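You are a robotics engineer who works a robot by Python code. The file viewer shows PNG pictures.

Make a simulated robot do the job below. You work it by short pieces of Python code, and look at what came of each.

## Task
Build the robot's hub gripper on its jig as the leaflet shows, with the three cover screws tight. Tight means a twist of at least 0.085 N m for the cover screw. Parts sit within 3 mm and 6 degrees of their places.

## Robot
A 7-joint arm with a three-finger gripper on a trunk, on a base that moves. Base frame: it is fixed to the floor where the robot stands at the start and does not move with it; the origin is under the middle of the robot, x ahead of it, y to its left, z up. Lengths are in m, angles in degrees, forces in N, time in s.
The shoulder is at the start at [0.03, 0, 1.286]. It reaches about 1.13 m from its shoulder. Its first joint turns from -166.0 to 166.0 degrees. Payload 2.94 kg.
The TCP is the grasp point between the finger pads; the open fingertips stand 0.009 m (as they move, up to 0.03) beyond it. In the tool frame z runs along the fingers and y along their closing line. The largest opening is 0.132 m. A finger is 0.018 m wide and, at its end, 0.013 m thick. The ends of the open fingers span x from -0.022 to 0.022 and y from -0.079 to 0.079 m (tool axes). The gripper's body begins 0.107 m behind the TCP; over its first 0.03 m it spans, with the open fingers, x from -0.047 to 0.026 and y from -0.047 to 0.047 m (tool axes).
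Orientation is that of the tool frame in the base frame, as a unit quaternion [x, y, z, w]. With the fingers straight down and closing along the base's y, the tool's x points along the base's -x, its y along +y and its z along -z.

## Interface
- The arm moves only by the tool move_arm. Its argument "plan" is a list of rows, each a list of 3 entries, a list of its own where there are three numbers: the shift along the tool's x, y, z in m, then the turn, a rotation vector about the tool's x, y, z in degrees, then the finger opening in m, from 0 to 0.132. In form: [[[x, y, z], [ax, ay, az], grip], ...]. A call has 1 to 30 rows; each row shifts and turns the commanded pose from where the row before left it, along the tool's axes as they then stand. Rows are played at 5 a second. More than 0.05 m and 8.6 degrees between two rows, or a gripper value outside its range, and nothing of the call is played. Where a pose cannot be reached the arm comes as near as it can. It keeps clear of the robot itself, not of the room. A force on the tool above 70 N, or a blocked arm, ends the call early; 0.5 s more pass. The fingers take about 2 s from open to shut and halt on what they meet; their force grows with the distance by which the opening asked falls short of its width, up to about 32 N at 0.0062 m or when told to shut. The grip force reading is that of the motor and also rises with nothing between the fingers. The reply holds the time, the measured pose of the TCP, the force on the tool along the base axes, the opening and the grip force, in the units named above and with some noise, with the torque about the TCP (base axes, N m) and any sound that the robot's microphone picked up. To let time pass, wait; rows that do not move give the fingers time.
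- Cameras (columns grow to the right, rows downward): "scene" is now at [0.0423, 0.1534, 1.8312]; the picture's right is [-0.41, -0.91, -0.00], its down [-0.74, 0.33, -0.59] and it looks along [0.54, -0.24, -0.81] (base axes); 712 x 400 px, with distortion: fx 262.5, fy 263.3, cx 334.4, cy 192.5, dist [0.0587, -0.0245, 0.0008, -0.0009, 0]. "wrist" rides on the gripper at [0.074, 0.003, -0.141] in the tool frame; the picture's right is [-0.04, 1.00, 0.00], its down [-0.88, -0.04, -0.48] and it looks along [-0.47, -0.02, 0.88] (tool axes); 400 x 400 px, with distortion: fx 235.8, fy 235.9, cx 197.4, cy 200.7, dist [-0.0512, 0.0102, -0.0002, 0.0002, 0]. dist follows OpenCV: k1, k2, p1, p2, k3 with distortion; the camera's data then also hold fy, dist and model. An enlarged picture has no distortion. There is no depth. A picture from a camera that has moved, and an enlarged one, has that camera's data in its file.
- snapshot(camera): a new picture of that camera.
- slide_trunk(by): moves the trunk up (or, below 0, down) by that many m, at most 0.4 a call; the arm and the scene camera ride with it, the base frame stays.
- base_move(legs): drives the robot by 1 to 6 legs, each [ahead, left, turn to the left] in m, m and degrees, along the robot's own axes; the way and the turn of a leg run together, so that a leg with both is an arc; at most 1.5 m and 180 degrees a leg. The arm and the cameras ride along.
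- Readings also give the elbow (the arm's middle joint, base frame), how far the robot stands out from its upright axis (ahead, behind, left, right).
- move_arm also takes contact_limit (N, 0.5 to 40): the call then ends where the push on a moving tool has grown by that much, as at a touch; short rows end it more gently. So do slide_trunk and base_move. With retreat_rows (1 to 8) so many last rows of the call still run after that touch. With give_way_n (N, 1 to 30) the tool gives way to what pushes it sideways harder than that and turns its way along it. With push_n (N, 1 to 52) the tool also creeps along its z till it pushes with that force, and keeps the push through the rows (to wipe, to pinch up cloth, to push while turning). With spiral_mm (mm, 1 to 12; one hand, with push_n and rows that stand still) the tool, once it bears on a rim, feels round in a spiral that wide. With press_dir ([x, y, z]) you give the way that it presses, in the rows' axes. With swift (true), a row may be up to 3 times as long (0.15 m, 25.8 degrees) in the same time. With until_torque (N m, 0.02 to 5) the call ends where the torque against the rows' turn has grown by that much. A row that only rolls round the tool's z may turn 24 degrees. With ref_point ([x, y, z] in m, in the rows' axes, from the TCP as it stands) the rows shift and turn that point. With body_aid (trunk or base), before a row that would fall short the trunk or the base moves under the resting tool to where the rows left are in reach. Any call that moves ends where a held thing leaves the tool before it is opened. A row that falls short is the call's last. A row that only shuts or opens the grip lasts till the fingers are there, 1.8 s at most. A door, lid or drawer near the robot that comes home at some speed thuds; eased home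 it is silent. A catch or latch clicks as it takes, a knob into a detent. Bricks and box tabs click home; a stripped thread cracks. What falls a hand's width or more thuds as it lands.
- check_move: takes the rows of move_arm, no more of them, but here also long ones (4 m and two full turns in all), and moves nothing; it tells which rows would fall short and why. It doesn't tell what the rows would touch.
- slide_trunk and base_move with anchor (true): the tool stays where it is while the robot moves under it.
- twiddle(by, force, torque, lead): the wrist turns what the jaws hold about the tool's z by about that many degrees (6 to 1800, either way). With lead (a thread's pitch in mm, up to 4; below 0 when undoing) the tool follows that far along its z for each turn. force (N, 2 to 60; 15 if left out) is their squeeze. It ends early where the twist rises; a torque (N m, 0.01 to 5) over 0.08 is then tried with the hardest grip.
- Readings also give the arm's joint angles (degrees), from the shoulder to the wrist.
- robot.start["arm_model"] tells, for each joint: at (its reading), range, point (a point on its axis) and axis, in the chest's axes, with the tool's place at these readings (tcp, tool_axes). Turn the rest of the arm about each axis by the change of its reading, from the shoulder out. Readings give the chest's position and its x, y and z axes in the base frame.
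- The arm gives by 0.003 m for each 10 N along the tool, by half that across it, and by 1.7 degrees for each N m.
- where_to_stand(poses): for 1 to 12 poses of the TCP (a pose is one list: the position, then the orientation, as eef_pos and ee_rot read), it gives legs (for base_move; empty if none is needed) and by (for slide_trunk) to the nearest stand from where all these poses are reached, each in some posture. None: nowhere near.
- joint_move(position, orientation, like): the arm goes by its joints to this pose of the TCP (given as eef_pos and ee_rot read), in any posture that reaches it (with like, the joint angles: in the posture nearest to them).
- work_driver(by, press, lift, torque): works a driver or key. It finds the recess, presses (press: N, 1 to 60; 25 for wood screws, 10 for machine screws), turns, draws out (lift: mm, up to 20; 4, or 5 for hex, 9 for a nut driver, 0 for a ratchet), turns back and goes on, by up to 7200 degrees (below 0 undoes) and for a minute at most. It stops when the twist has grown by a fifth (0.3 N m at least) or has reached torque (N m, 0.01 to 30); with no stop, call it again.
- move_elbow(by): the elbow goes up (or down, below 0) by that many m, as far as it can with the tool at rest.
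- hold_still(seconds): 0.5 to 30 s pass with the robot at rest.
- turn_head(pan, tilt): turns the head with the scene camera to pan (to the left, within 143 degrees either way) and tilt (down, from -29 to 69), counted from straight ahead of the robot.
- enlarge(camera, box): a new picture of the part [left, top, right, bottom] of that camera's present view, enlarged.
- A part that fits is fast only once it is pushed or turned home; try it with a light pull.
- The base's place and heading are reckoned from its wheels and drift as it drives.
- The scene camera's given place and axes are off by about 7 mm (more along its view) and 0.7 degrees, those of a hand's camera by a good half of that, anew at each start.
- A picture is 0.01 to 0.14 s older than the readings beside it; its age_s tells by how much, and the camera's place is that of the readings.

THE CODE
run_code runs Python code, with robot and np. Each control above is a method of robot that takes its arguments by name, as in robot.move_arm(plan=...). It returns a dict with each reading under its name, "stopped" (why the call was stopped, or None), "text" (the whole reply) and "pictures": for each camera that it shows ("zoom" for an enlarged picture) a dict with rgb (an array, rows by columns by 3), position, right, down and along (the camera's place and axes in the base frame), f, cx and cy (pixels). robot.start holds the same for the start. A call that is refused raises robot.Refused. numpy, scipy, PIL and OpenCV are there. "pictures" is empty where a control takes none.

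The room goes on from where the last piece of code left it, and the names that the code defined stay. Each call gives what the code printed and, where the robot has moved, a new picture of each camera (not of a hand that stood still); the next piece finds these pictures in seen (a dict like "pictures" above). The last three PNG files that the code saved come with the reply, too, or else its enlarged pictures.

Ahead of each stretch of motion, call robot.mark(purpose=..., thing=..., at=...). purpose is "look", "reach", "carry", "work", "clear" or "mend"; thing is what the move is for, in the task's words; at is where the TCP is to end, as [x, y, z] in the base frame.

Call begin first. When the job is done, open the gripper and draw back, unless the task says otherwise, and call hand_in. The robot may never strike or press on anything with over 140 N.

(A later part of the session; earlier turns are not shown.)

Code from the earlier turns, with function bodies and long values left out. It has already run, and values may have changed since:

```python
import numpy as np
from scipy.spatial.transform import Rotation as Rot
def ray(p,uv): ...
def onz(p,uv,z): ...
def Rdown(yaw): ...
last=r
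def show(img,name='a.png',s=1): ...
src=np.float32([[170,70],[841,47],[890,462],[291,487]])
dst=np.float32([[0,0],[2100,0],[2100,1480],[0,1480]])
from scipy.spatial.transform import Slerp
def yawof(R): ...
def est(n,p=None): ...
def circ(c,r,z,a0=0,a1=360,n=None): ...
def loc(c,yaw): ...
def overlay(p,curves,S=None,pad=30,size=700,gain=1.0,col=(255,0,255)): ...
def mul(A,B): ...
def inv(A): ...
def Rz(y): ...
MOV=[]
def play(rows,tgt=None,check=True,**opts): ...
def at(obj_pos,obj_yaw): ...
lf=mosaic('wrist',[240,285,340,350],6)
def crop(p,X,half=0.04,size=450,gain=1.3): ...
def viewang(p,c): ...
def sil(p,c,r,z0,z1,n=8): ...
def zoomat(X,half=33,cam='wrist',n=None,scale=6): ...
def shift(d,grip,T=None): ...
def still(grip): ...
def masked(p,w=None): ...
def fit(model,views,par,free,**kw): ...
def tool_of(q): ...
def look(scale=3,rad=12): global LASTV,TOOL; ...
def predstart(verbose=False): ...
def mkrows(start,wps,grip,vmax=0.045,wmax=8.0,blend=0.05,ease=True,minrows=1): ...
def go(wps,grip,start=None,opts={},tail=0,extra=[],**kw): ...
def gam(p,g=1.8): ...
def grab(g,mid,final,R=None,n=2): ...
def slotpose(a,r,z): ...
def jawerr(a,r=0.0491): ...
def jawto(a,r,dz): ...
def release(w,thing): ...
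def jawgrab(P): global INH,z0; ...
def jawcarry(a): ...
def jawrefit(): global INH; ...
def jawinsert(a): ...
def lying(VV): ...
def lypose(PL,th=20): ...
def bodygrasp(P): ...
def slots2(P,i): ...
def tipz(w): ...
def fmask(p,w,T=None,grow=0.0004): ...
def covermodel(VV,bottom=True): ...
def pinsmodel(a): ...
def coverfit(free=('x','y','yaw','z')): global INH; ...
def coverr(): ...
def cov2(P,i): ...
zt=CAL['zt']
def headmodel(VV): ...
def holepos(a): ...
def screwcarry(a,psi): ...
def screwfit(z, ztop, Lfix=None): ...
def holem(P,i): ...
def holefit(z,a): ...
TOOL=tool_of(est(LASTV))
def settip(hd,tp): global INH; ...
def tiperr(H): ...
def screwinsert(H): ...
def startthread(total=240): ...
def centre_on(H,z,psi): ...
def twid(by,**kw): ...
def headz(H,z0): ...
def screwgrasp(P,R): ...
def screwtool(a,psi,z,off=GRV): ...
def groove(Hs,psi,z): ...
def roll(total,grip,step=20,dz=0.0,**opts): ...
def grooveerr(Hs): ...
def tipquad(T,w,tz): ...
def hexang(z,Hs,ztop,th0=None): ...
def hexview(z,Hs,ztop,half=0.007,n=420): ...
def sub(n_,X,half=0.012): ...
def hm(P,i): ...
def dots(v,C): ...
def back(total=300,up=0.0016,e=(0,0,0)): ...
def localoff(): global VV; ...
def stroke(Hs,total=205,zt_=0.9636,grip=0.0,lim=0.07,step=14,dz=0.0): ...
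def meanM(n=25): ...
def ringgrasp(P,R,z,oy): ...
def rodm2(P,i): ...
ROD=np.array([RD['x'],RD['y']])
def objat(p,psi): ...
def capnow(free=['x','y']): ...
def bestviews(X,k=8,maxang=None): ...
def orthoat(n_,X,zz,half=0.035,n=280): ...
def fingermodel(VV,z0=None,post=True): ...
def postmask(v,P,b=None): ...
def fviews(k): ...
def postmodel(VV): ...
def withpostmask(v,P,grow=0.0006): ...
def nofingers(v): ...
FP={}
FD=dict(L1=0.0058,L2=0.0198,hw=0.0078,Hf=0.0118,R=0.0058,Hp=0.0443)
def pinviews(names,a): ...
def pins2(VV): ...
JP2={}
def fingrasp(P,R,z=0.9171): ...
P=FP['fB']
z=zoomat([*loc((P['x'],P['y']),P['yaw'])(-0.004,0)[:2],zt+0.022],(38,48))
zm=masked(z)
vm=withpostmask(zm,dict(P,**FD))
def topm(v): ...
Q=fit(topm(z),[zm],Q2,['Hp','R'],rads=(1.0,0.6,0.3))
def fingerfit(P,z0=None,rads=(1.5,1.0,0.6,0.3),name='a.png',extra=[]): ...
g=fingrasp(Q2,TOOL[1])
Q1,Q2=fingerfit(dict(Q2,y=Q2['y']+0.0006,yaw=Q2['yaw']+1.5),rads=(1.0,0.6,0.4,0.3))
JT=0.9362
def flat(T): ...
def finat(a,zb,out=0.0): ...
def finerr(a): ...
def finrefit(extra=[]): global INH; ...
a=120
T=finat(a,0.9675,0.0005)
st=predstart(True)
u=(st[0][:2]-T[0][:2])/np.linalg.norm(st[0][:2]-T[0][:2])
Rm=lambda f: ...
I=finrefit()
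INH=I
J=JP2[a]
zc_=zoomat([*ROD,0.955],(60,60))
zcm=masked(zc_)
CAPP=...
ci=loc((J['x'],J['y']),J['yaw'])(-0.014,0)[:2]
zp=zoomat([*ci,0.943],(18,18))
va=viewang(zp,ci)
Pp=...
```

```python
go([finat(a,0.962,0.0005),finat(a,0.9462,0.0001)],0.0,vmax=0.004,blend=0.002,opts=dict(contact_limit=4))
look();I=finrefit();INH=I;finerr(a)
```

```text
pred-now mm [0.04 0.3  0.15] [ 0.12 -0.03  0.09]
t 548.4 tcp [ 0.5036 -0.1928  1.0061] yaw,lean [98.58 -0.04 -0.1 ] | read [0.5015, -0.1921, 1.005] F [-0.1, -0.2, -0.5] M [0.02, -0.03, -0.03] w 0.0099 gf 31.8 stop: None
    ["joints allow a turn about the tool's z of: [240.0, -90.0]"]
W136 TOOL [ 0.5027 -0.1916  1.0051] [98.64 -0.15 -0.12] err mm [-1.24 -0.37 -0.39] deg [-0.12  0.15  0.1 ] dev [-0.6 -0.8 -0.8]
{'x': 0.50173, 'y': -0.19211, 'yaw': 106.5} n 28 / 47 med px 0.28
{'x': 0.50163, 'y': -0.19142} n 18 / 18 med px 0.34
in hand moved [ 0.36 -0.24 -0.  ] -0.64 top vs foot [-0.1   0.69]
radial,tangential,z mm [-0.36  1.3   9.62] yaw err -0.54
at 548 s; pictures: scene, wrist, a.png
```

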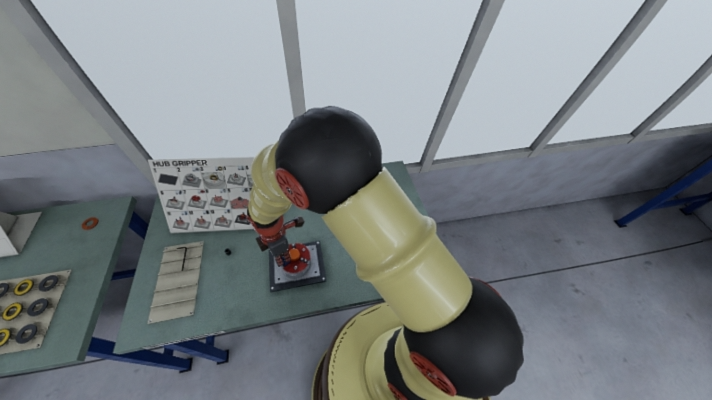

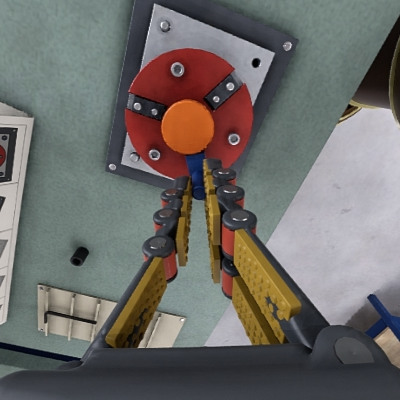

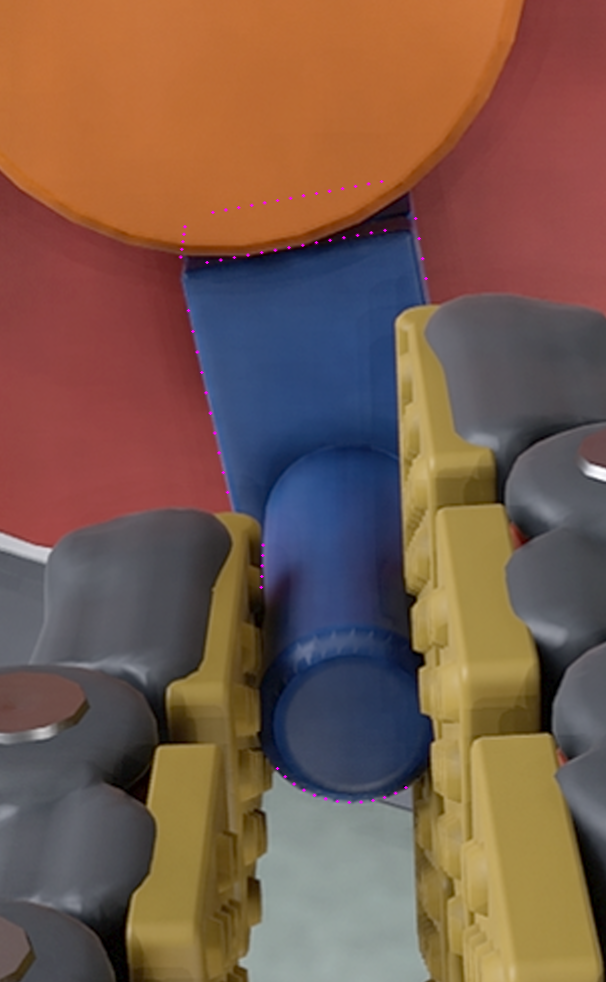

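```python
O=mul(tool_of(est('W135')),(np.zeros(3),Rz(0)))
T135=tool_of(est('W135'));zb=mul(T135,INH)[0][2]
INH=mul(inv(T135),(np.array([0.5024,-0.19172,zb]),Rz(108.81)));e=finerr(a)
go([finat(a,0.9445,-0.0001)],0.0,vmax=0.001,ease=False);look();e=finerr(a)
if np.linalg.norm(e[:2])<0.0008:
    go([finat(a,0.9438,-0.0001),finat(a,0.9345,-0.0001)],0.0,vmax=0.0009,blend=0.0003,ease=False,opts=dict(contact_limit=6));look();MOV[-1]['loaded']=True;e=finerr(a)
z=zoomat([J['x'],J['y'],0.955],(38,48));show(gam(z,1.5)['rgb'],'a.png',1.8)
```

```text
radial,tangential,z mm [0.04 1.48 9.62] yaw err 0.1
pred-now mm [0.21 0.08 0.07] [ 0.11 -0.13 -0.08]
t 549.1 tcp [ 0.5057 -0.1932  1.0049] yaw,lean [98.67 -0.07 -0.14] | read [0.5049, -0.1915, 1.0058] F [1.1, 0.0, -0.9] M [0.0, 0.04, -0.01] w 0.0099 gf 31.6 stop: None
    ["joints allow a turn about the tool's z of: [240.0, -90.0]"]
W137 TOOL [ 0.5046 -0.1918  1.0042] [98.66 -0.15 -0.11] err mm [ 0.55 -0.35  0.42] deg [-0.11  0.15  0.12] dev [-1.  -0.7 -0.7]
radial,tangential,z mm [-0.66 -0.24  8.72] yaw err 0.12
pred-now mm [-0.06  0.11 -0.07] [ 0.1  -0.14 -0.1 ]
t 551.1 tcp [ 0.505  -0.1934  1.0004] yaw,lean [98.65 -0.06 -0.12] | read [0.5034, -0.1923, 1.0019] F [0.3, 1.4, 0.8] M [0.08, -0.04, -0.02] w 0.0099 gf 31.3 stop: stopped in row 7: the force on the tool changed by as much as was asked; the commanded pose now lies on the row's line, as far along as the tool got
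    ["joints allow a turn about the tool's z of: [240.0, -90.0]", "stopped in row 7: the force on the tool changed by as much as was asked; the commanded pose now lies on the row's line, as far along as the tool got"]
W138 TOOL [ 0.5045 -0.1916  1.0019] [98.63 -0.21 -0.06] err mm [ 0.49 -0.17  8.18] deg [-0.06  0.21  0.09] dev [-0.2 -0.4  1.6]
radial,tangential,z mm [-0.39 -0.19  6.49] yaw err 0.09
at 551 s; pictures: scene, wrist, a.png
```

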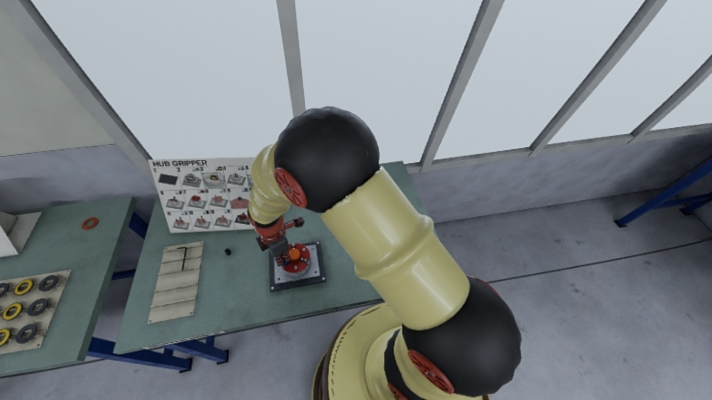

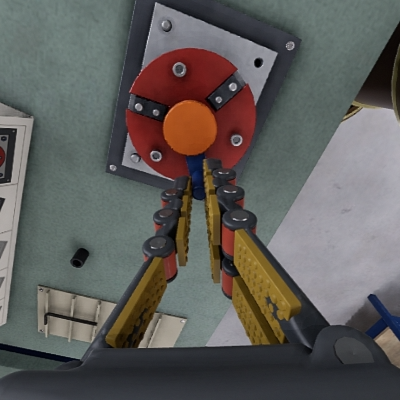

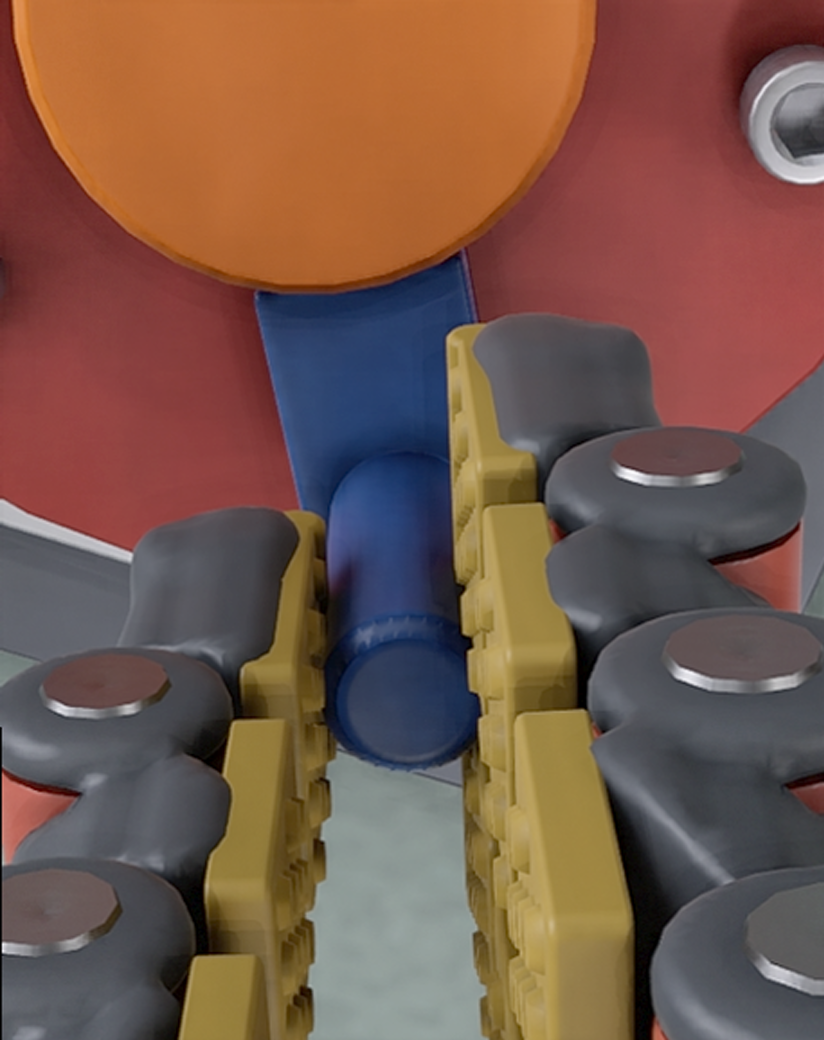

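```python
robot.mark(purpose='work',thing='blue finger',at=finat(a,JT)[0].tolist())
d=Rz(J['yaw']).apply([0.0003,0.0001,-0.0002])
rows=[shift(d,0.0)]+[[[0,0,0.001],[0,0,0],0.0]]*11
r=play(rows,contact_limit=14);look();MOV[-1]['loaded']=True;e=finerr(a)
z=zoomat([J['x'],J['y'],0.955],(38,48));show(gam(z,1.5)['rgb'],'a.png',1.8)
```

```text
t 554.2 tcp [ 0.5041 -0.1913  0.9971] yaw,lean [98.7  -0.25 -0.08] | read [0.5045, -0.1914, 0.9971] F [-1.9, 0.3, -0.1] M [-0.01, 0.06, 0.0] w 0.0099 gf 32.2 stop: stopped in row 12: the force on the tool changed by as much as was asked; the commanded pose now lies on the row's line, as far along as the tool got
    ["joints allow a turn about the tool's z of: [240.0, -90.0]", 'heard: snap', "stopped in row 12: the force on the tool changed by as much as was asked; the commanded pose now lies on the row's line, as far along as the tool got"]
W139 TOOL [ 0.5043 -0.1908  0.996 ] [98.62 -0.42 -0.15]  dev [ 0.5 -1.5 -0.9]
radial,tangential,z mm [ 0.36 -0.01  0.6 ] yaw err 0.07
at 554 s; pictures: scene, wrist, a.png
```

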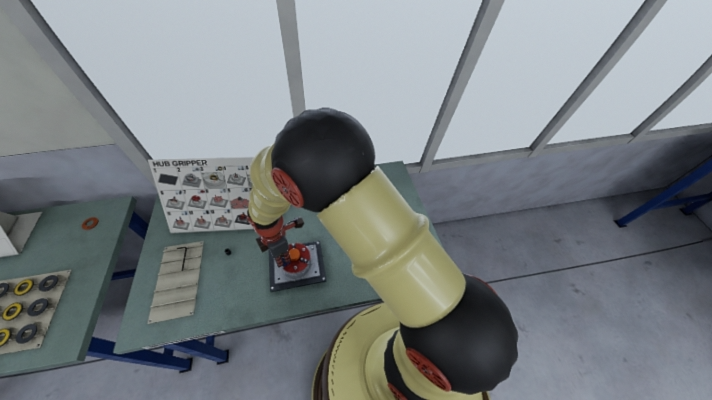

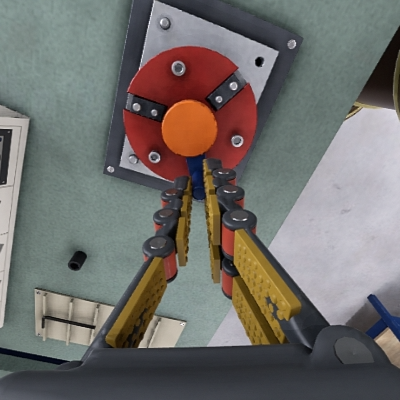

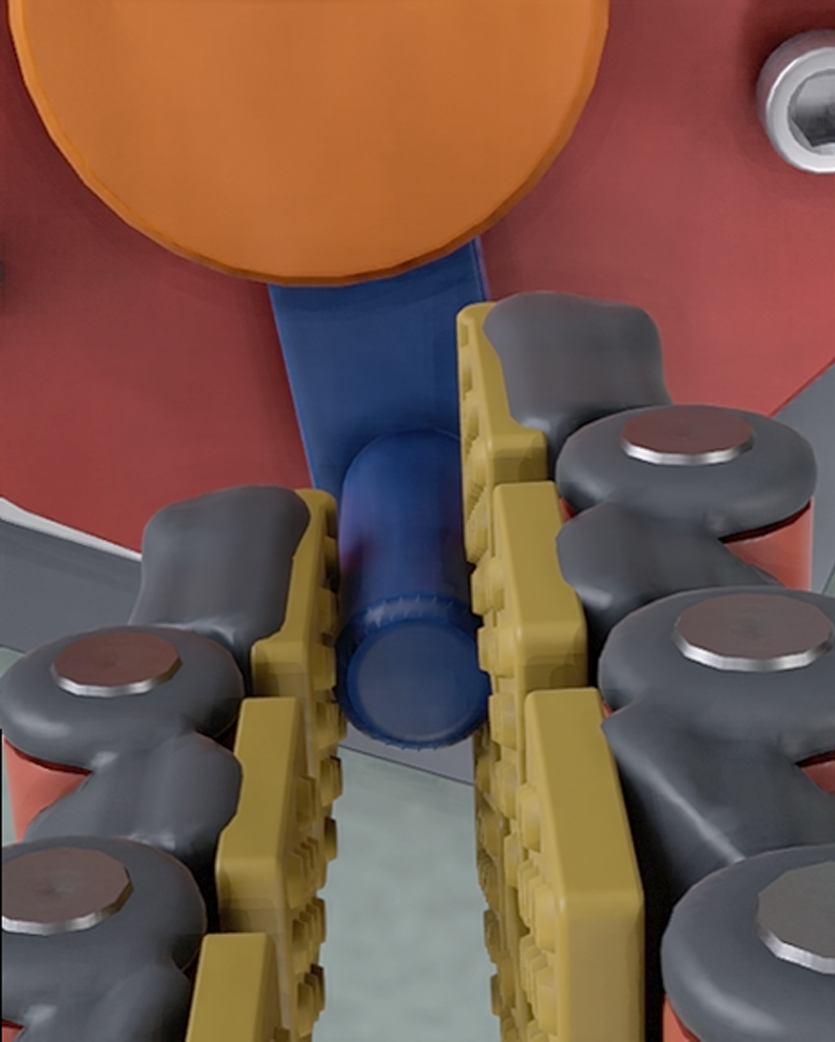

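```python
def pull(grip,d=0.0018):
    z0_=TOOL[0][2]
    r=play([[[0,0,-d/2],[0,0,0],grip]]*2+[still(grip)]*3);look();MOV[-1]['loaded']=True
    print('pull: rose mm',round((TOOL[0][2]-z0_)*1e3,2),'force',r.get('mean force'));return r
r=pull(0.0);e=finerr(a)
if r['mean force'][2]<-1.5:
    d=Rz(J['yaw']).apply([0.0015-e[0],0,-0.0018])
    play([shift(d*[0.3,0.3,0.7],0.0),shift(d*[0.7,0.7,0.3],0.0),still(0.0)]);look();MOV[-1]['loaded']=True;e=finerr(a)
```

```text
t 555.3 tcp [ 0.5047 -0.1928  0.9963] yaw,lean [98.54  0.12  0.02] | read [0.5024, -0.1922, 0.9962] F [1.2, -0.2, -3.7] M [0.02, -0.1, 0.0] w 0.0099 gf 32.0 stop: None
    ['mean force: [0.56, 0.78, -3.58]', "joints allow a turn about the tool's z of: [240.0, -90.0]"]
W140 TOOL [ 0.5037 -0.1914  0.9963] [98.65  0.   -0.02]  dev [-0.6 -0.6  0.1]
pull: rose mm 0.21 force [0.56, 0.78, -3.58]
radial,tangential,z mm [-0.05  0.27  0.81] yaw err 0.11
t 556.0 tcp [ 0.5039 -0.1912  0.9966] yaw,lean [98.65 -0.02 -0.15] | read [0.5025, -0.1889, 0.9956] F [0.0, -0.9, 0.3] M [-0.03, 0.03, 0.02] w 0.0099 gf 31.8 stop: None
    ["joints allow a turn about the tool's z of: [240.0, -90.0]"]
W141 TOOL [ 0.5035 -0.1898  0.996 ] [98.6  -0.11 -0.16]  dev [-0.3 -0.6 -0.5]
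radial,tangential,z mm [1.51 0.19 0.53] yaw err 0.06
at 556 s; pictures: scene, wrist, 2756_zoom.png, 2757_zoom.png, 2758_zoom.png
```

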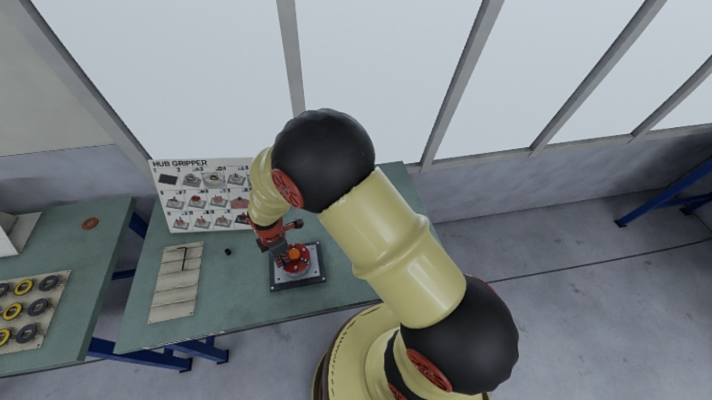

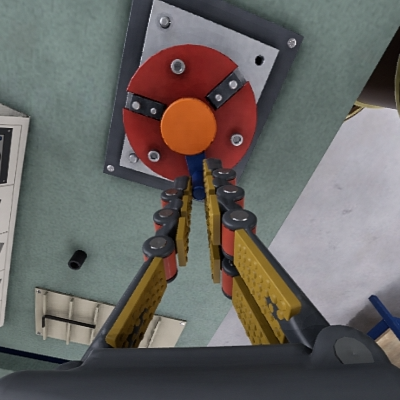

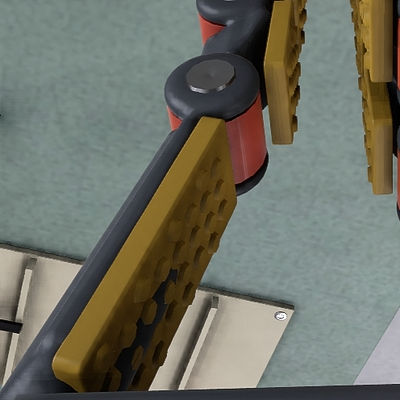

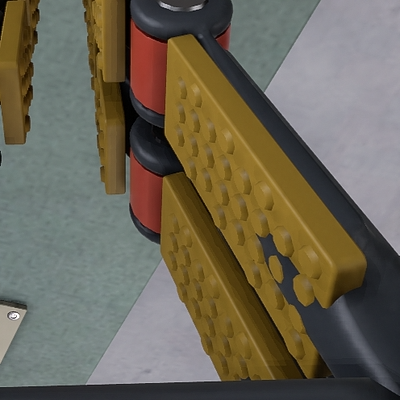

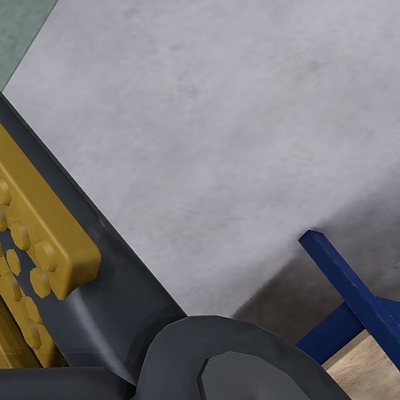

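```python
print({k:(v if np.size(v)<20 else np.shape(v)) for k,v in lf.items()})
print(src,dst)
v=est('SC1');show(crop(v,np.array([0.78,-0.25,0.95]),0.22,800,1.2)['rgb'],'a.png',1)
ims=[crop(est(n_),np.array([0.76,-0.25,0.93]),0.16,450,1.2)['rgb'] for n_ in ['W133','W83','W117']]
show(np.hstack(ims),'b.png',1)
```

```text
{'position': array([ 0.4436, -0.2093,  1.076 ]), 'right': array([0.26  , 0.9656, 0.0017]), 'down': array([ 0.8482, -0.2292,  0.4776]), 'along': array([ 0.4615, -0.1227, -0.8786]), 'rgb': (430, 632, 3), 'f': 1414.8000000000002, 'cx': np.float64(-255.0), 'cy': np.float64(-504.0), 'cam': 'wrist'}
[[170.  70.]
 [841.  47.]
 [890. 462.]
 [291. 487.]] [[   0.    0.]
 [2100.    0.]
 [2100. 1480.]
 [   0. 1480.]]
at 556 s; pictures: a.png, b.png
```

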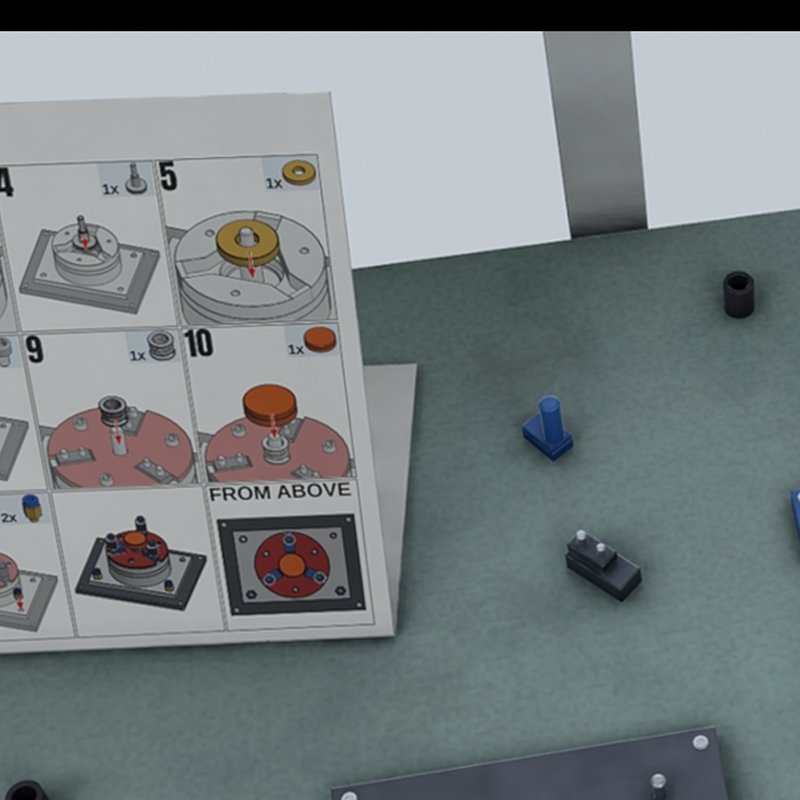

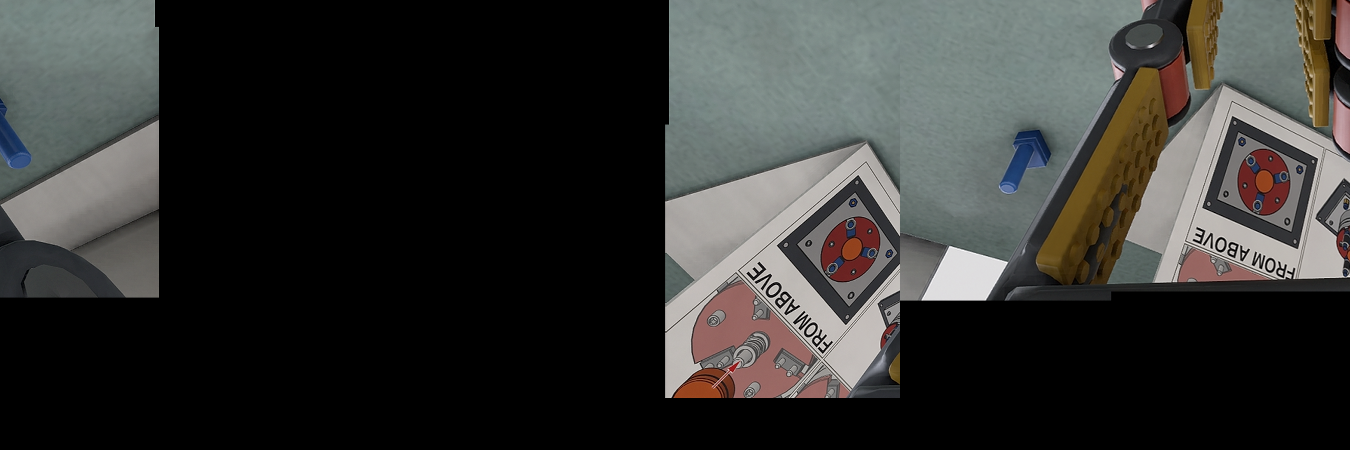

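```python
cv_=crop(v,np.array([0.78,-0.25,0.95]),0.22,800,1.2)
B0=onz(cv_,[395,637],zt);B1=onz(cv_,[0,653],zt);F1=onz(cv_,[417,365],zt)
n_=(B1-B0)/np.linalg.norm(B1-B0);d=ray(cv_,[330,93]);t_=((B0-cv_['position'])@n_)/(d@n_);TC=cv_['position']+t_*d
print(B0,B1,F1,TC,np.linalg.norm(TC-B0))
def leafdist(X):
    e1=n_;e2=(TC-B0)/np.linalg.norm(TC-B0);X=np.atleast_2d(X)-B0
    s=np.clip(X@e1,0,0.43);t=np.clip(X@e2,0,np.linalg.norm(TC-B0));return np.linalg.norm(X-s[:,None]*e1-t[:,None]*e2,axis=1)
HANDPTS=[([0,0,0.02],0.03),([0,0,-0.03],0.045),([0,0,-0.08],0.055),([0,0,-0.13],0.055),([0,0,-0.2],0.06),([0,0,-0.28],0.065),([0.08,0,-0.155],0.04)]
def handclear(rows,st):
    T=st;m=[]
    for s_,a_,g_ in rows:
        T=mul(T,(np.array(s_),Rot.from_rotvec(np.radians(a_))))
        m.append(min(leafdist(T[0]+T[1].apply(p))[0]-r for p,r in HANDPTS))
    return np.round(np.array(m)*1e3)
P=FP['fC']
for psi in (-156.6,113.4,158,-170):
    R=Rdown(psi);g=fingrasp(P,R);print(psi,[round((leafdist(g+R.apply(p))[0]-r)*1e3) for p,r in HANDPTS])
```

```text
[ 0.6966 -0.2077  0.8586] [ 0.7713 -0.0072  0.8586] [ 0.8764 -0.2741  0.8586] [ 0.8347 -0.2591  1.1241] 0.3036302775537802
-156.6 [93, 62, 39, 31, 26, 49, 23]
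113.4 [94, 63, 40, 31, 26, 49, 112]
158 [94, 62, 39, 31, 25, 48, 75]
-170 [93, 62, 39, 31, 25, 48, 39]
at 556 s; pictures: none, as the robot has not moved
```

```python
release(0.018,'blue finger')
P=FP['fC'];psi=133;R=Rdown(psi);g=fingrasp(P,R)
robot.mark(purpose='reach',thing='blue finger',at=g.tolist())
st=predstart(True);Rm=lambda f:Slerp([0,1],Rot.concatenate([st[1],R]))(f)
wps=[(st[0]+[0,0,0.045],st[1]),(np.array([0.68,-0.32,1.015]),Rm(0.7)),(g+[0,0,0.06],R),(g+[0,0,0.005],R)]
rows=mkrows(st,wps,[0.018,0.024,0.024,0.024],blend=[0.025,0.06,0.035],vmax=0.04);print(handclear(rows,st))
play(rows,wps[-1],contact_limit=None) if False else play(rows,wps[-1])
look();Q1,Q2=fingerfit(P)
print((fingrasp(Q2,TOOL[1])-TOOL[0])*1e3)
```

```text
t 556.8 tcp [ 0.5032 -0.1903  0.9958] yaw,lean [98.67  0.13  0.25] | read [0.5023, -0.189, 0.9951] F [0.3, 0.1, -0.1] M [0.03, 0.01, -0.04] w 0.0175 gf 0.1 stop: None
    ['mean force: [-0.1, 0.03, 0.15]', "joints allow a turn about the tool's z of: [240.0, -90.0]"]
pred-now mm [ 0.02  0.08 -0.36] [ 0.16 -0.11 -0.06]
[202. 210. 185. 157. 131. 109.  93.  73.  52.  34.  30.  28.  27.  26.  26.]
t 560.2 tcp [ 0.7855 -0.3313  0.9218] yaw,lean [133.04  -0.11  -0.07] | read [0.7844, -0.3293, 0.9238] F [0.5, 0.4, 0.2] M [0.0, 0.06, -0.02] w 0.0236 gf 0.1 stop: None
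    ["joints allow a turn about the tool's z of: [300.0, -40.0]"]
W142 TOOL [ 0.7853 -0.3297  0.9218] [132.98  -0.2    0.04] err mm [ 0.11  0.64 -0.33] deg [ 0.04  0.2  -0.02] dev [ 0.5 -1.2 -0.1]
{'x': 0.78401, 'y': -0.3306, 'yaw': 202.91} n 72 / 73 med px 0.6
{'x': 0.78382, 'y': -0.3308} n 52 / 52 med px 0.5
[-0.3535 -0.317  -4.6741]
at 560 s; pictures: scene, wrist, a.png
```

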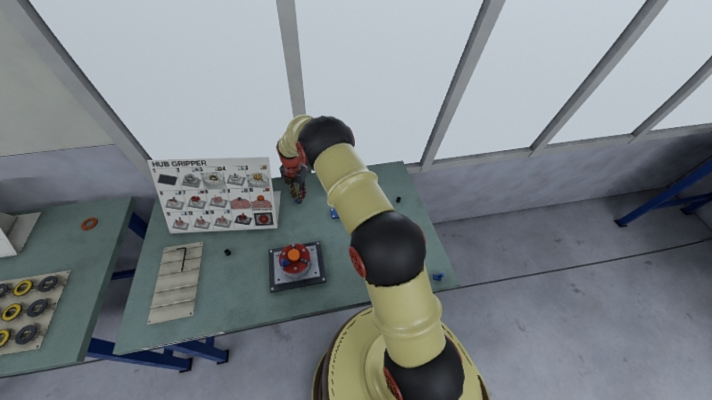

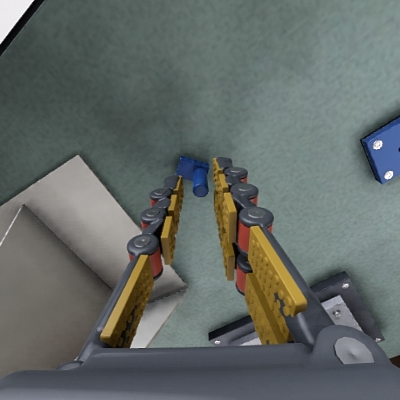

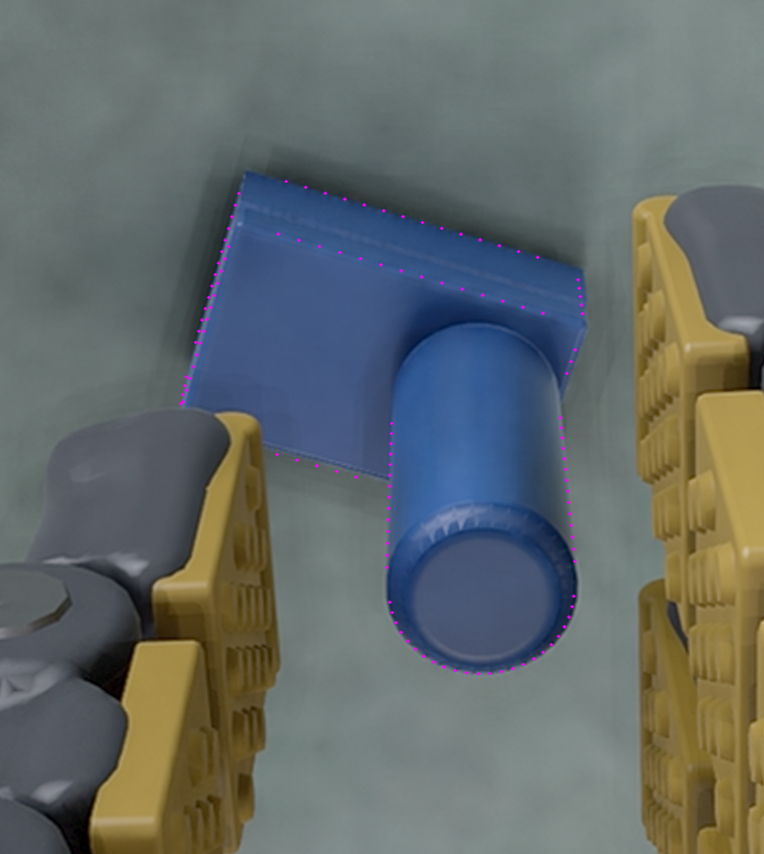

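```python
g=fingrasp(Q2,TOOL[1]);Pf=Q2
grab(g,0.018,0.0,R=Rdown(psi));look()
def heldfit(Pf):
    c=mul(TOOL,(np.array([-0.0001,0.0011,TOOL[0][2]-zt]),Rz(0)))[0];best=None
    z=zoomat([*loc((c[0],c[1]),Pf['yaw'])(-0.004,0)[:2],zt+0.022],(38,48));zm=dict(z);zm['mask']=fmask(z,last['width']+0.0006,grow=0.0002)
    for dy in(-6,0,6,12):
        Q=dict(Pf,**FD);Q.update(x=c[0],y=c[1],z0=zt,yaw=Pf['yaw']+dy);vm=withpostmask(zm,Q)
        Q=fit(fingermodel([vm],post=False),[vm],Q,['yaw'],rads=(1.5,0.8),verbose=False)
        Q=fit(fingermodel([vm],post=False),[vm],Q,['x','y','yaw'],rads=(0.8,0.5,0.3),verbose=False);print(round(Q['yaw'],2),end=' ')
        best=(best or [])+[Q]
    Q=sorted(best,key=lambda q:q['yaw'])[len(best)//2]
    return fingerfit(Q,rads=(0.6,0.3))
Q1,Q2=heldfit(Pf)
INH=mul(inv(TOOL),(np.array([Q2['x'],Q2['y'],zt]),Rz(Q2['yaw'])));print(INH[0]*1e3,Q2['yaw']-yawof(TOOL[1])[0])
```

```text
pred-now mm [-0.08 -0.35  0.02] [-0.03 -0.18  0.01]
t 561.3 tcp [ 0.7854 -0.3305  0.9166] yaw,lean [132.97  -0.13   0.34] | read [0.7842, -0.3295, 0.917] F [-0.3, -1.2, -0.1] M [0.01, 0.03, 0.0] w 0.0097 gf 30.0 stop: None
    ["joints allow a turn about the tool's z of: [300.0, -40.0]"]
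W143 TOOL [ 0.7846 -0.3297  0.9172] [132.98  -0.13   0.38] err mm [-0.41  0.36  0.09] deg [ 0.38  0.13 -0.02] dev [-0.3 -1.7  0.7]
200.7 206.58 210.25 210.25 {'x': 0.78386, 'y': -0.32976, 'yaw': 210.22} n 41 / 41 med px 0.48
{'x': 0.78352, 'y': -0.32976} n 13 / 13 med px 0.33
[-0.0574  0.7491 58.6011] 77.23451054046467
at 561 s; pictures: scene, wrist, a.png
```

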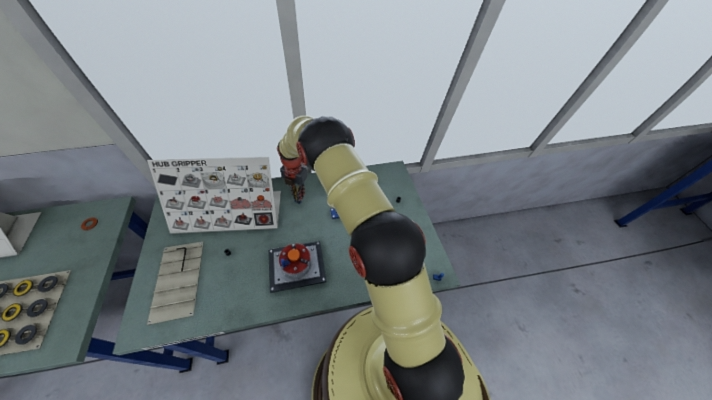

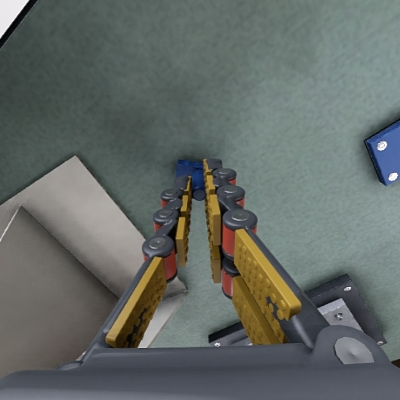

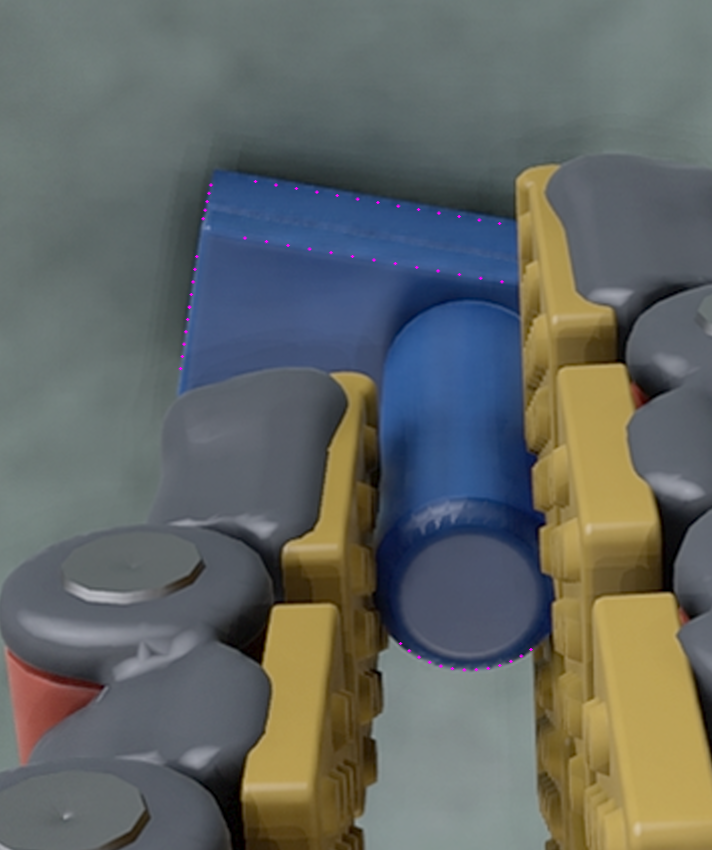

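```python
FD['L2']=0.0200;FD['L1']=0.006
Q1,Q2=fingerfit(Q2,rads=(0.6,0.3))
INH=mul(inv(TOOL),(np.array([Q2['x'],Q2['y'],zt]),Rz(Q2['yaw'])));print(INH[0]*1e3)
JT=0.9366
def fincarry(a,first,**kw):
    T=finat(a,0.9675,0.0003)
    robot.mark(purpose='carry',thing='blue finger',at=finat(a,JT)[0].tolist())
    st=predstart(True);u=(st[0][:2]-T[0][:2])/np.linalg.norm(st[0][:2]-T[0][:2])
    Rm=lambda f:Slerp([0,1],Rot.concatenate([st[1],T[1]]))(f)
    wps=[(st[0]+first,Rm(0.08)),(np.r_[T[0][:2]+u*0.13,T[0][2]+0.016],Rm(0.75)),(T[0]+[0,0,0.010],T[1]),T]
    rows=mkrows(st,wps,0.0,blend=[0.03,0.05,0.008],vmax=kw.get('vmax',0.028));print(handclear(rows,st).min())
    return play(rows,T)
a=240;J=JP2[a]
fincarry(a,np.array([-0.008,-0.002,0.05]))
look();I=finrefit();finerr(a)
```

```text
{'x': 0.78368, 'y': -0.32986, 'yaw': 210.24} n 41 / 41 med px 0.54
{'x': 0.78356, 'y': -0.32972} n 18 / 18 med px 0.35
[-0.1029  0.9472 58.6008]
pred-now mm [ 0.06 -0.08 -0.01] [-0.34 -0.12  0.02]
27.0
t 565.2 tcp [ 0.485  -0.2641  1.0259] yaw,lean [149.83  -0.16   0.04] | read [0.4848, -0.2645, 1.0271] F [-0.8, -0.3, -0.6] M [0.02, 0.0, -0.02] w 0.0097 gf 31.9 stop: None
    ["joints allow a turn about the tool's z of: [300.0, -30.0]"]
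W144 TOOL [ 0.4853 -0.2636  1.027 ] [149.82  -0.3    0.09] err mm [-0.38 -1.08  0.94] deg [0.09 0.3  0.07] dev [ 1.5 -2.1  1.1]
{'x': 0.48452, 'y': -0.26442, 'yaw': -132.83} n 41 / 41 med px 0.68
{'x': 0.48422, 'y': -0.2641} n 17 / 17 med px 0.52
in hand moved [ 0.19  0.07 -0.  ] 0.08 top vs foot [-0.3   0.31]
radial,tangential,z mm [ 1.49  0.17 31.85] yaw err 0.07
at 565 s; pictures: scene, wrist, a.png
```

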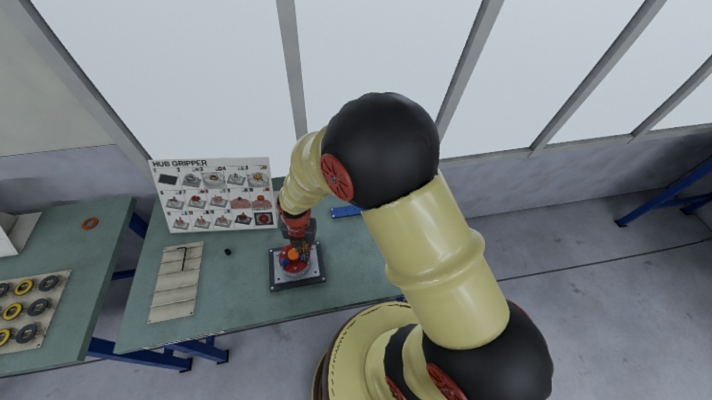

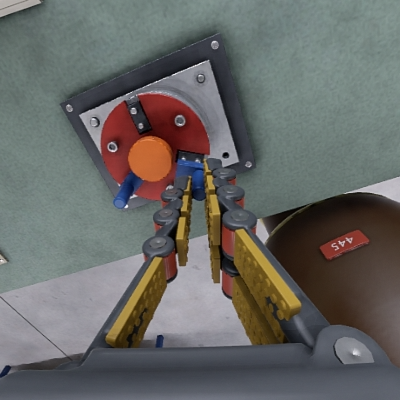

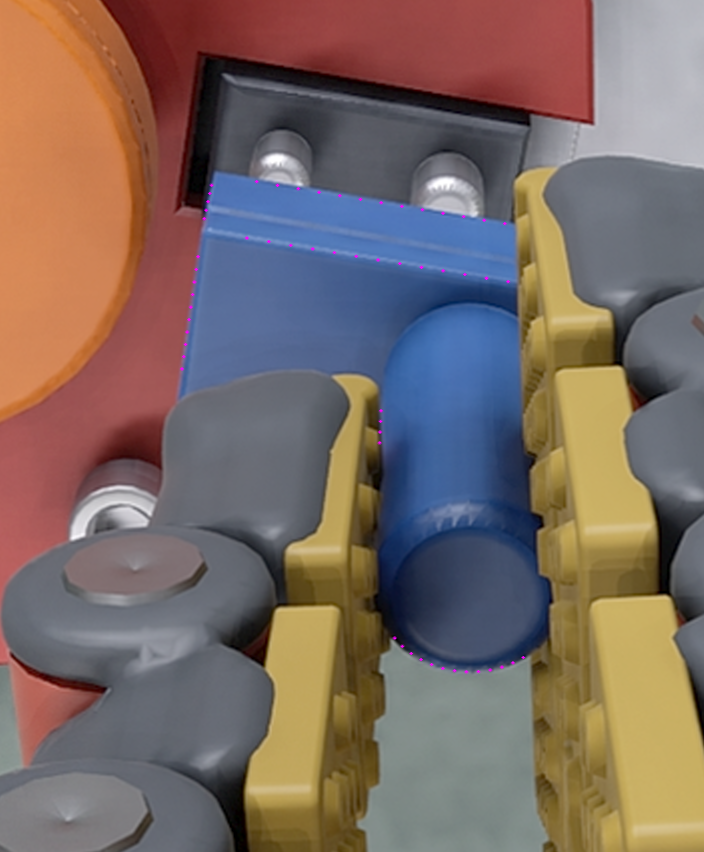

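```python
INH=(0.5*(I[0]+INH[0]),I[1])
def pincheck(a,name='b.png'):
    J=JP2[a];L=loc((J['x'],J['y']),J['yaw']);zp=zoomat(L(-0.007,0,0.94),(25,20))
    def m(P,i):
        C=[];L=loc((P['x'],P['y']),J['yaw'])
        for u_,r_ in((0,0.003),(-0.014,0.0025)):
            c=L(u_,0)[:2];va=viewang(zp,c);C+=[circ(c,r_,JT,va-80,va+80,16)]+sil(zp,c,r_,JT+0.0005,JT+0.005,5)
        return C
    Pp=fit(m,[zp],dict(x=J['x'],y=J['y']),['x','y'],rads=(0.9,0.5,0.3))
    d=np.array([Pp['x']-J['x'],Pp['y']-J['y']]);print('pins off (map axes)',np.round(d*1e3,2))
    show(overlay(gam(zp,1.3),fit.curves(0),S=3.0,pad=80),name);return d
d=pincheck(a)
```

```text
{'x': 0.48485, 'y': -0.26296} n 52 / 52 med px 0.22
pins off (map axes) [-0.43  0.09]
at 565 s; pictures: b.png
```

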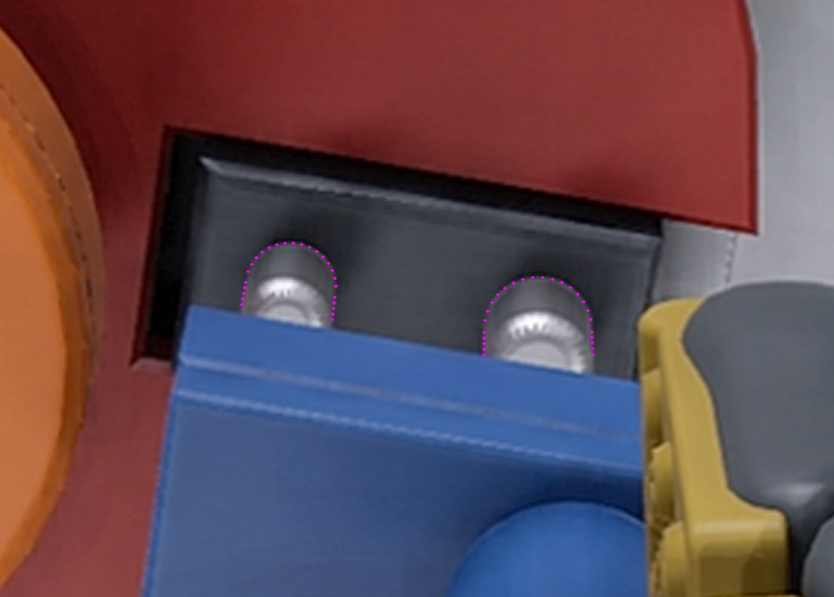

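```python
JP2[a]=dict(JP2[a],x=JP2[a]['x']+d[0]*0.5,y=JP2[a]['y']+d[1]*0.5);J=JP2[a]
def findown(a):
    go([finat(a,0.962,0.0003),finat(a,0.9457)],0.0,vmax=0.004,blend=0.002,opts=dict(contact_limit=4));look();e=finerr(a)
    if np.linalg.norm(e[:2])<0.002:
        go([finat(a,0.9442),finat(a,0.9345)],0.0,vmax=0.0009,blend=0.0003,ease=False,opts=dict(contact_limit=6));look();MOV[-1]['loaded']=True;e=finerr(a)
    J=JP2[a];z=zoomat([J['x'],J['y'],0.955],(40,48));show(gam(z,1.5)['rgb'],'a.png',1.8);return e
e=findown(a)
```

```text
pred-now mm [ 0.29  0.54 -0.47] [-0.08 -0.28 -0.06]
t 567.6 tcp [ 0.4865 -0.2624  1.0021] yaw,lean [149.86  -0.24   0.04] | read [0.4851, -0.2603, 1.0024] F [-0.5, 0.5, -0.6] M [-0.01, 0.0, -0.02] w 0.0097 gf 32.4 stop: None
    ["joints allow a turn about the tool's z of: [300.0, -30.0]"]
W145 TOOL [ 0.4849 -0.2613  1.0036] [149.84  -0.26   0.07] err mm [-0.65  0.86 -0.7 ] deg [0.07 0.26 0.17] dev [-0.7 -1.4  1.6]
radial,tangential,z mm [-0.06 -1.31  8.4 ] yaw err 0.17
pred-now mm [ 0.15 -0.13  0.11] [-0.07 -0.22 -0.16]
t 570.4 tcp [ 0.4869 -0.263   0.9962] yaw,lean [149.81   0.19   0.21] | read [0.4851, -0.2629, 0.9953] F [-1.7, 0.4, 2.8] M [0.12, 0.07, 0.02] w 0.0095 gf 32.0 stop: None
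    ["joints allow a turn about the tool's z of: [300.0, -30.0]"]
W146 TOOL [ 0.486  -0.2629  0.9959] [149.79   0.09   0.15] err mm [ 0.39 -0.69  2.79] deg [ 0.15 -0.09  0.11] dev [ 0.1 -2.2 -0.3]
radial,tangential,z mm [0.07 0.72 0.69] yaw err 0.11
at 570 s; pictures: scene, wrist, a.png
```

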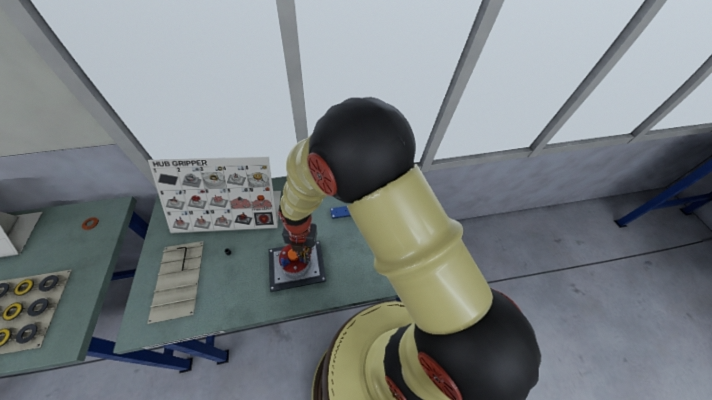

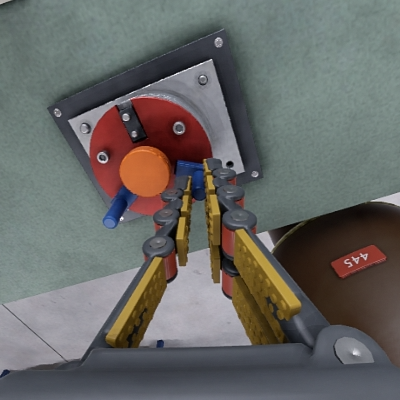

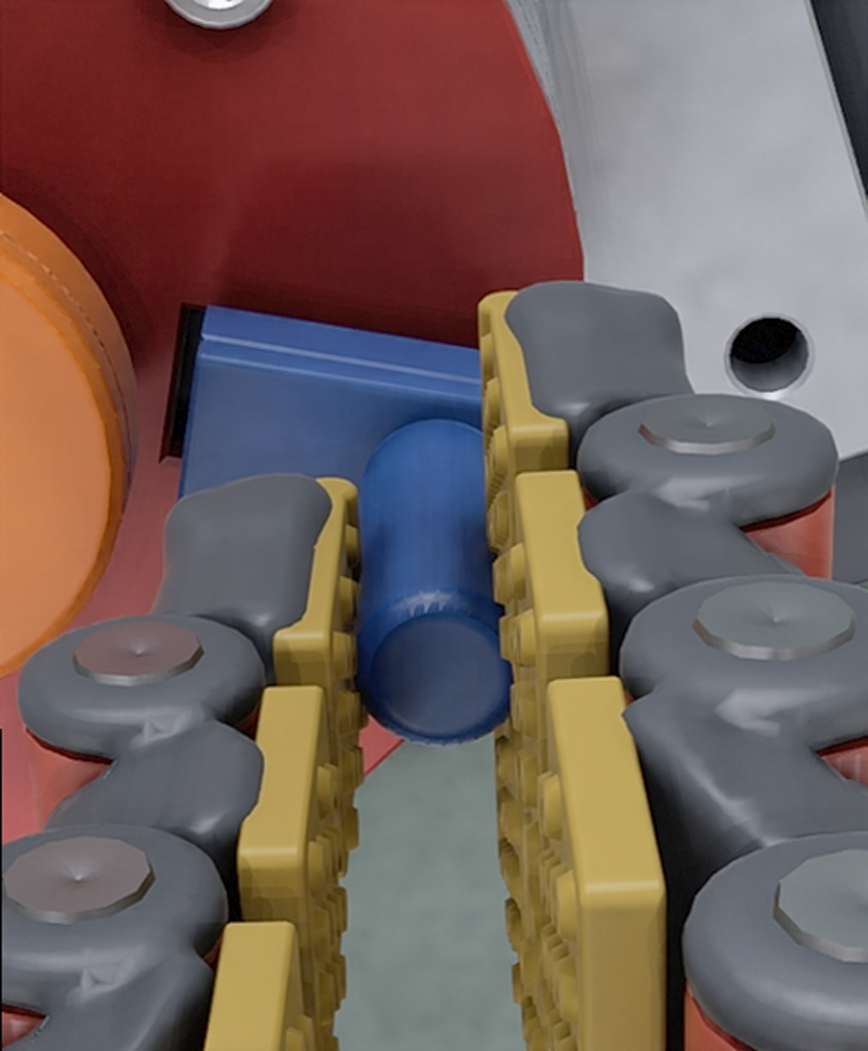

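```python
robot.mark(purpose='work',thing='blue finger',at=finat(a,JT)[0].tolist())
r=play([[[0,0,0.001],[0,0,0],0.0]]*7,contact_limit=11);look();MOV[-1]['loaded']=True;e=finerr(a)
if 'snap' in r['text']:
    r=pull(0.0,0.0018+max(0,last['force'][2])*0.0003);e=finerr(a)
```

```text
t 572.0 tcp [ 0.4889 -0.2629  0.9945] yaw,lean [149.72   0.05   0.03] | read [0.4861, -0.2626, 0.9956] F [-2.8, 0.3, 2.3] M [0.07, 0.08, 0.0] w 0.0095 gf 31.0 stop: stopped in row 6: the force on the tool changed by as much as was asked; the commanded pose now lies on the row's line, as far along as the tool got
    ["joints allow a turn about the tool's z of: [300.0, -30.0]", 'heard: snap', "stopped in row 6: the force on the tool changed by as much as was asked; the commanded pose now lies on the row's line, as far along as the tool got"]
W147 TOOL [ 0.4865 -0.2622  0.9952] [149.8   -0.11  -0.04]  dev [-1.2 -1.5  0.7]
radial,tangential,z mm [-0.5   0.68 -0.04] yaw err 0.13
t 573.1 tcp [ 0.4882 -0.2622  0.9952] yaw,lean [149.75   0.02   0.22] | read [0.4858, -0.263, 0.9959] F [-1.2, 3.3, -3.0] M [0.12, 0.07, 0.0] w 0.0095 gf 31.8 stop: None
    ['mean force: [-1.23, 2.73, -2.76]', "joints allow a turn about the tool's z of: [300.0, -30.0]"]
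W148 TOOL [ 0.4862 -0.2627  0.9954] [149.78  -0.01   0.12]  dev [-1.1 -2.7  0.4]
pull: rose mm 0.28 force [-1.23, 2.73, -2.76]
radial,tangential,z mm [-0.14  0.72  0.24] yaw err 0.11
at 573 s; pictures: scene, wrist, 2894_zoom.png, 2895_zoom.png, 2896_zoom.png
```

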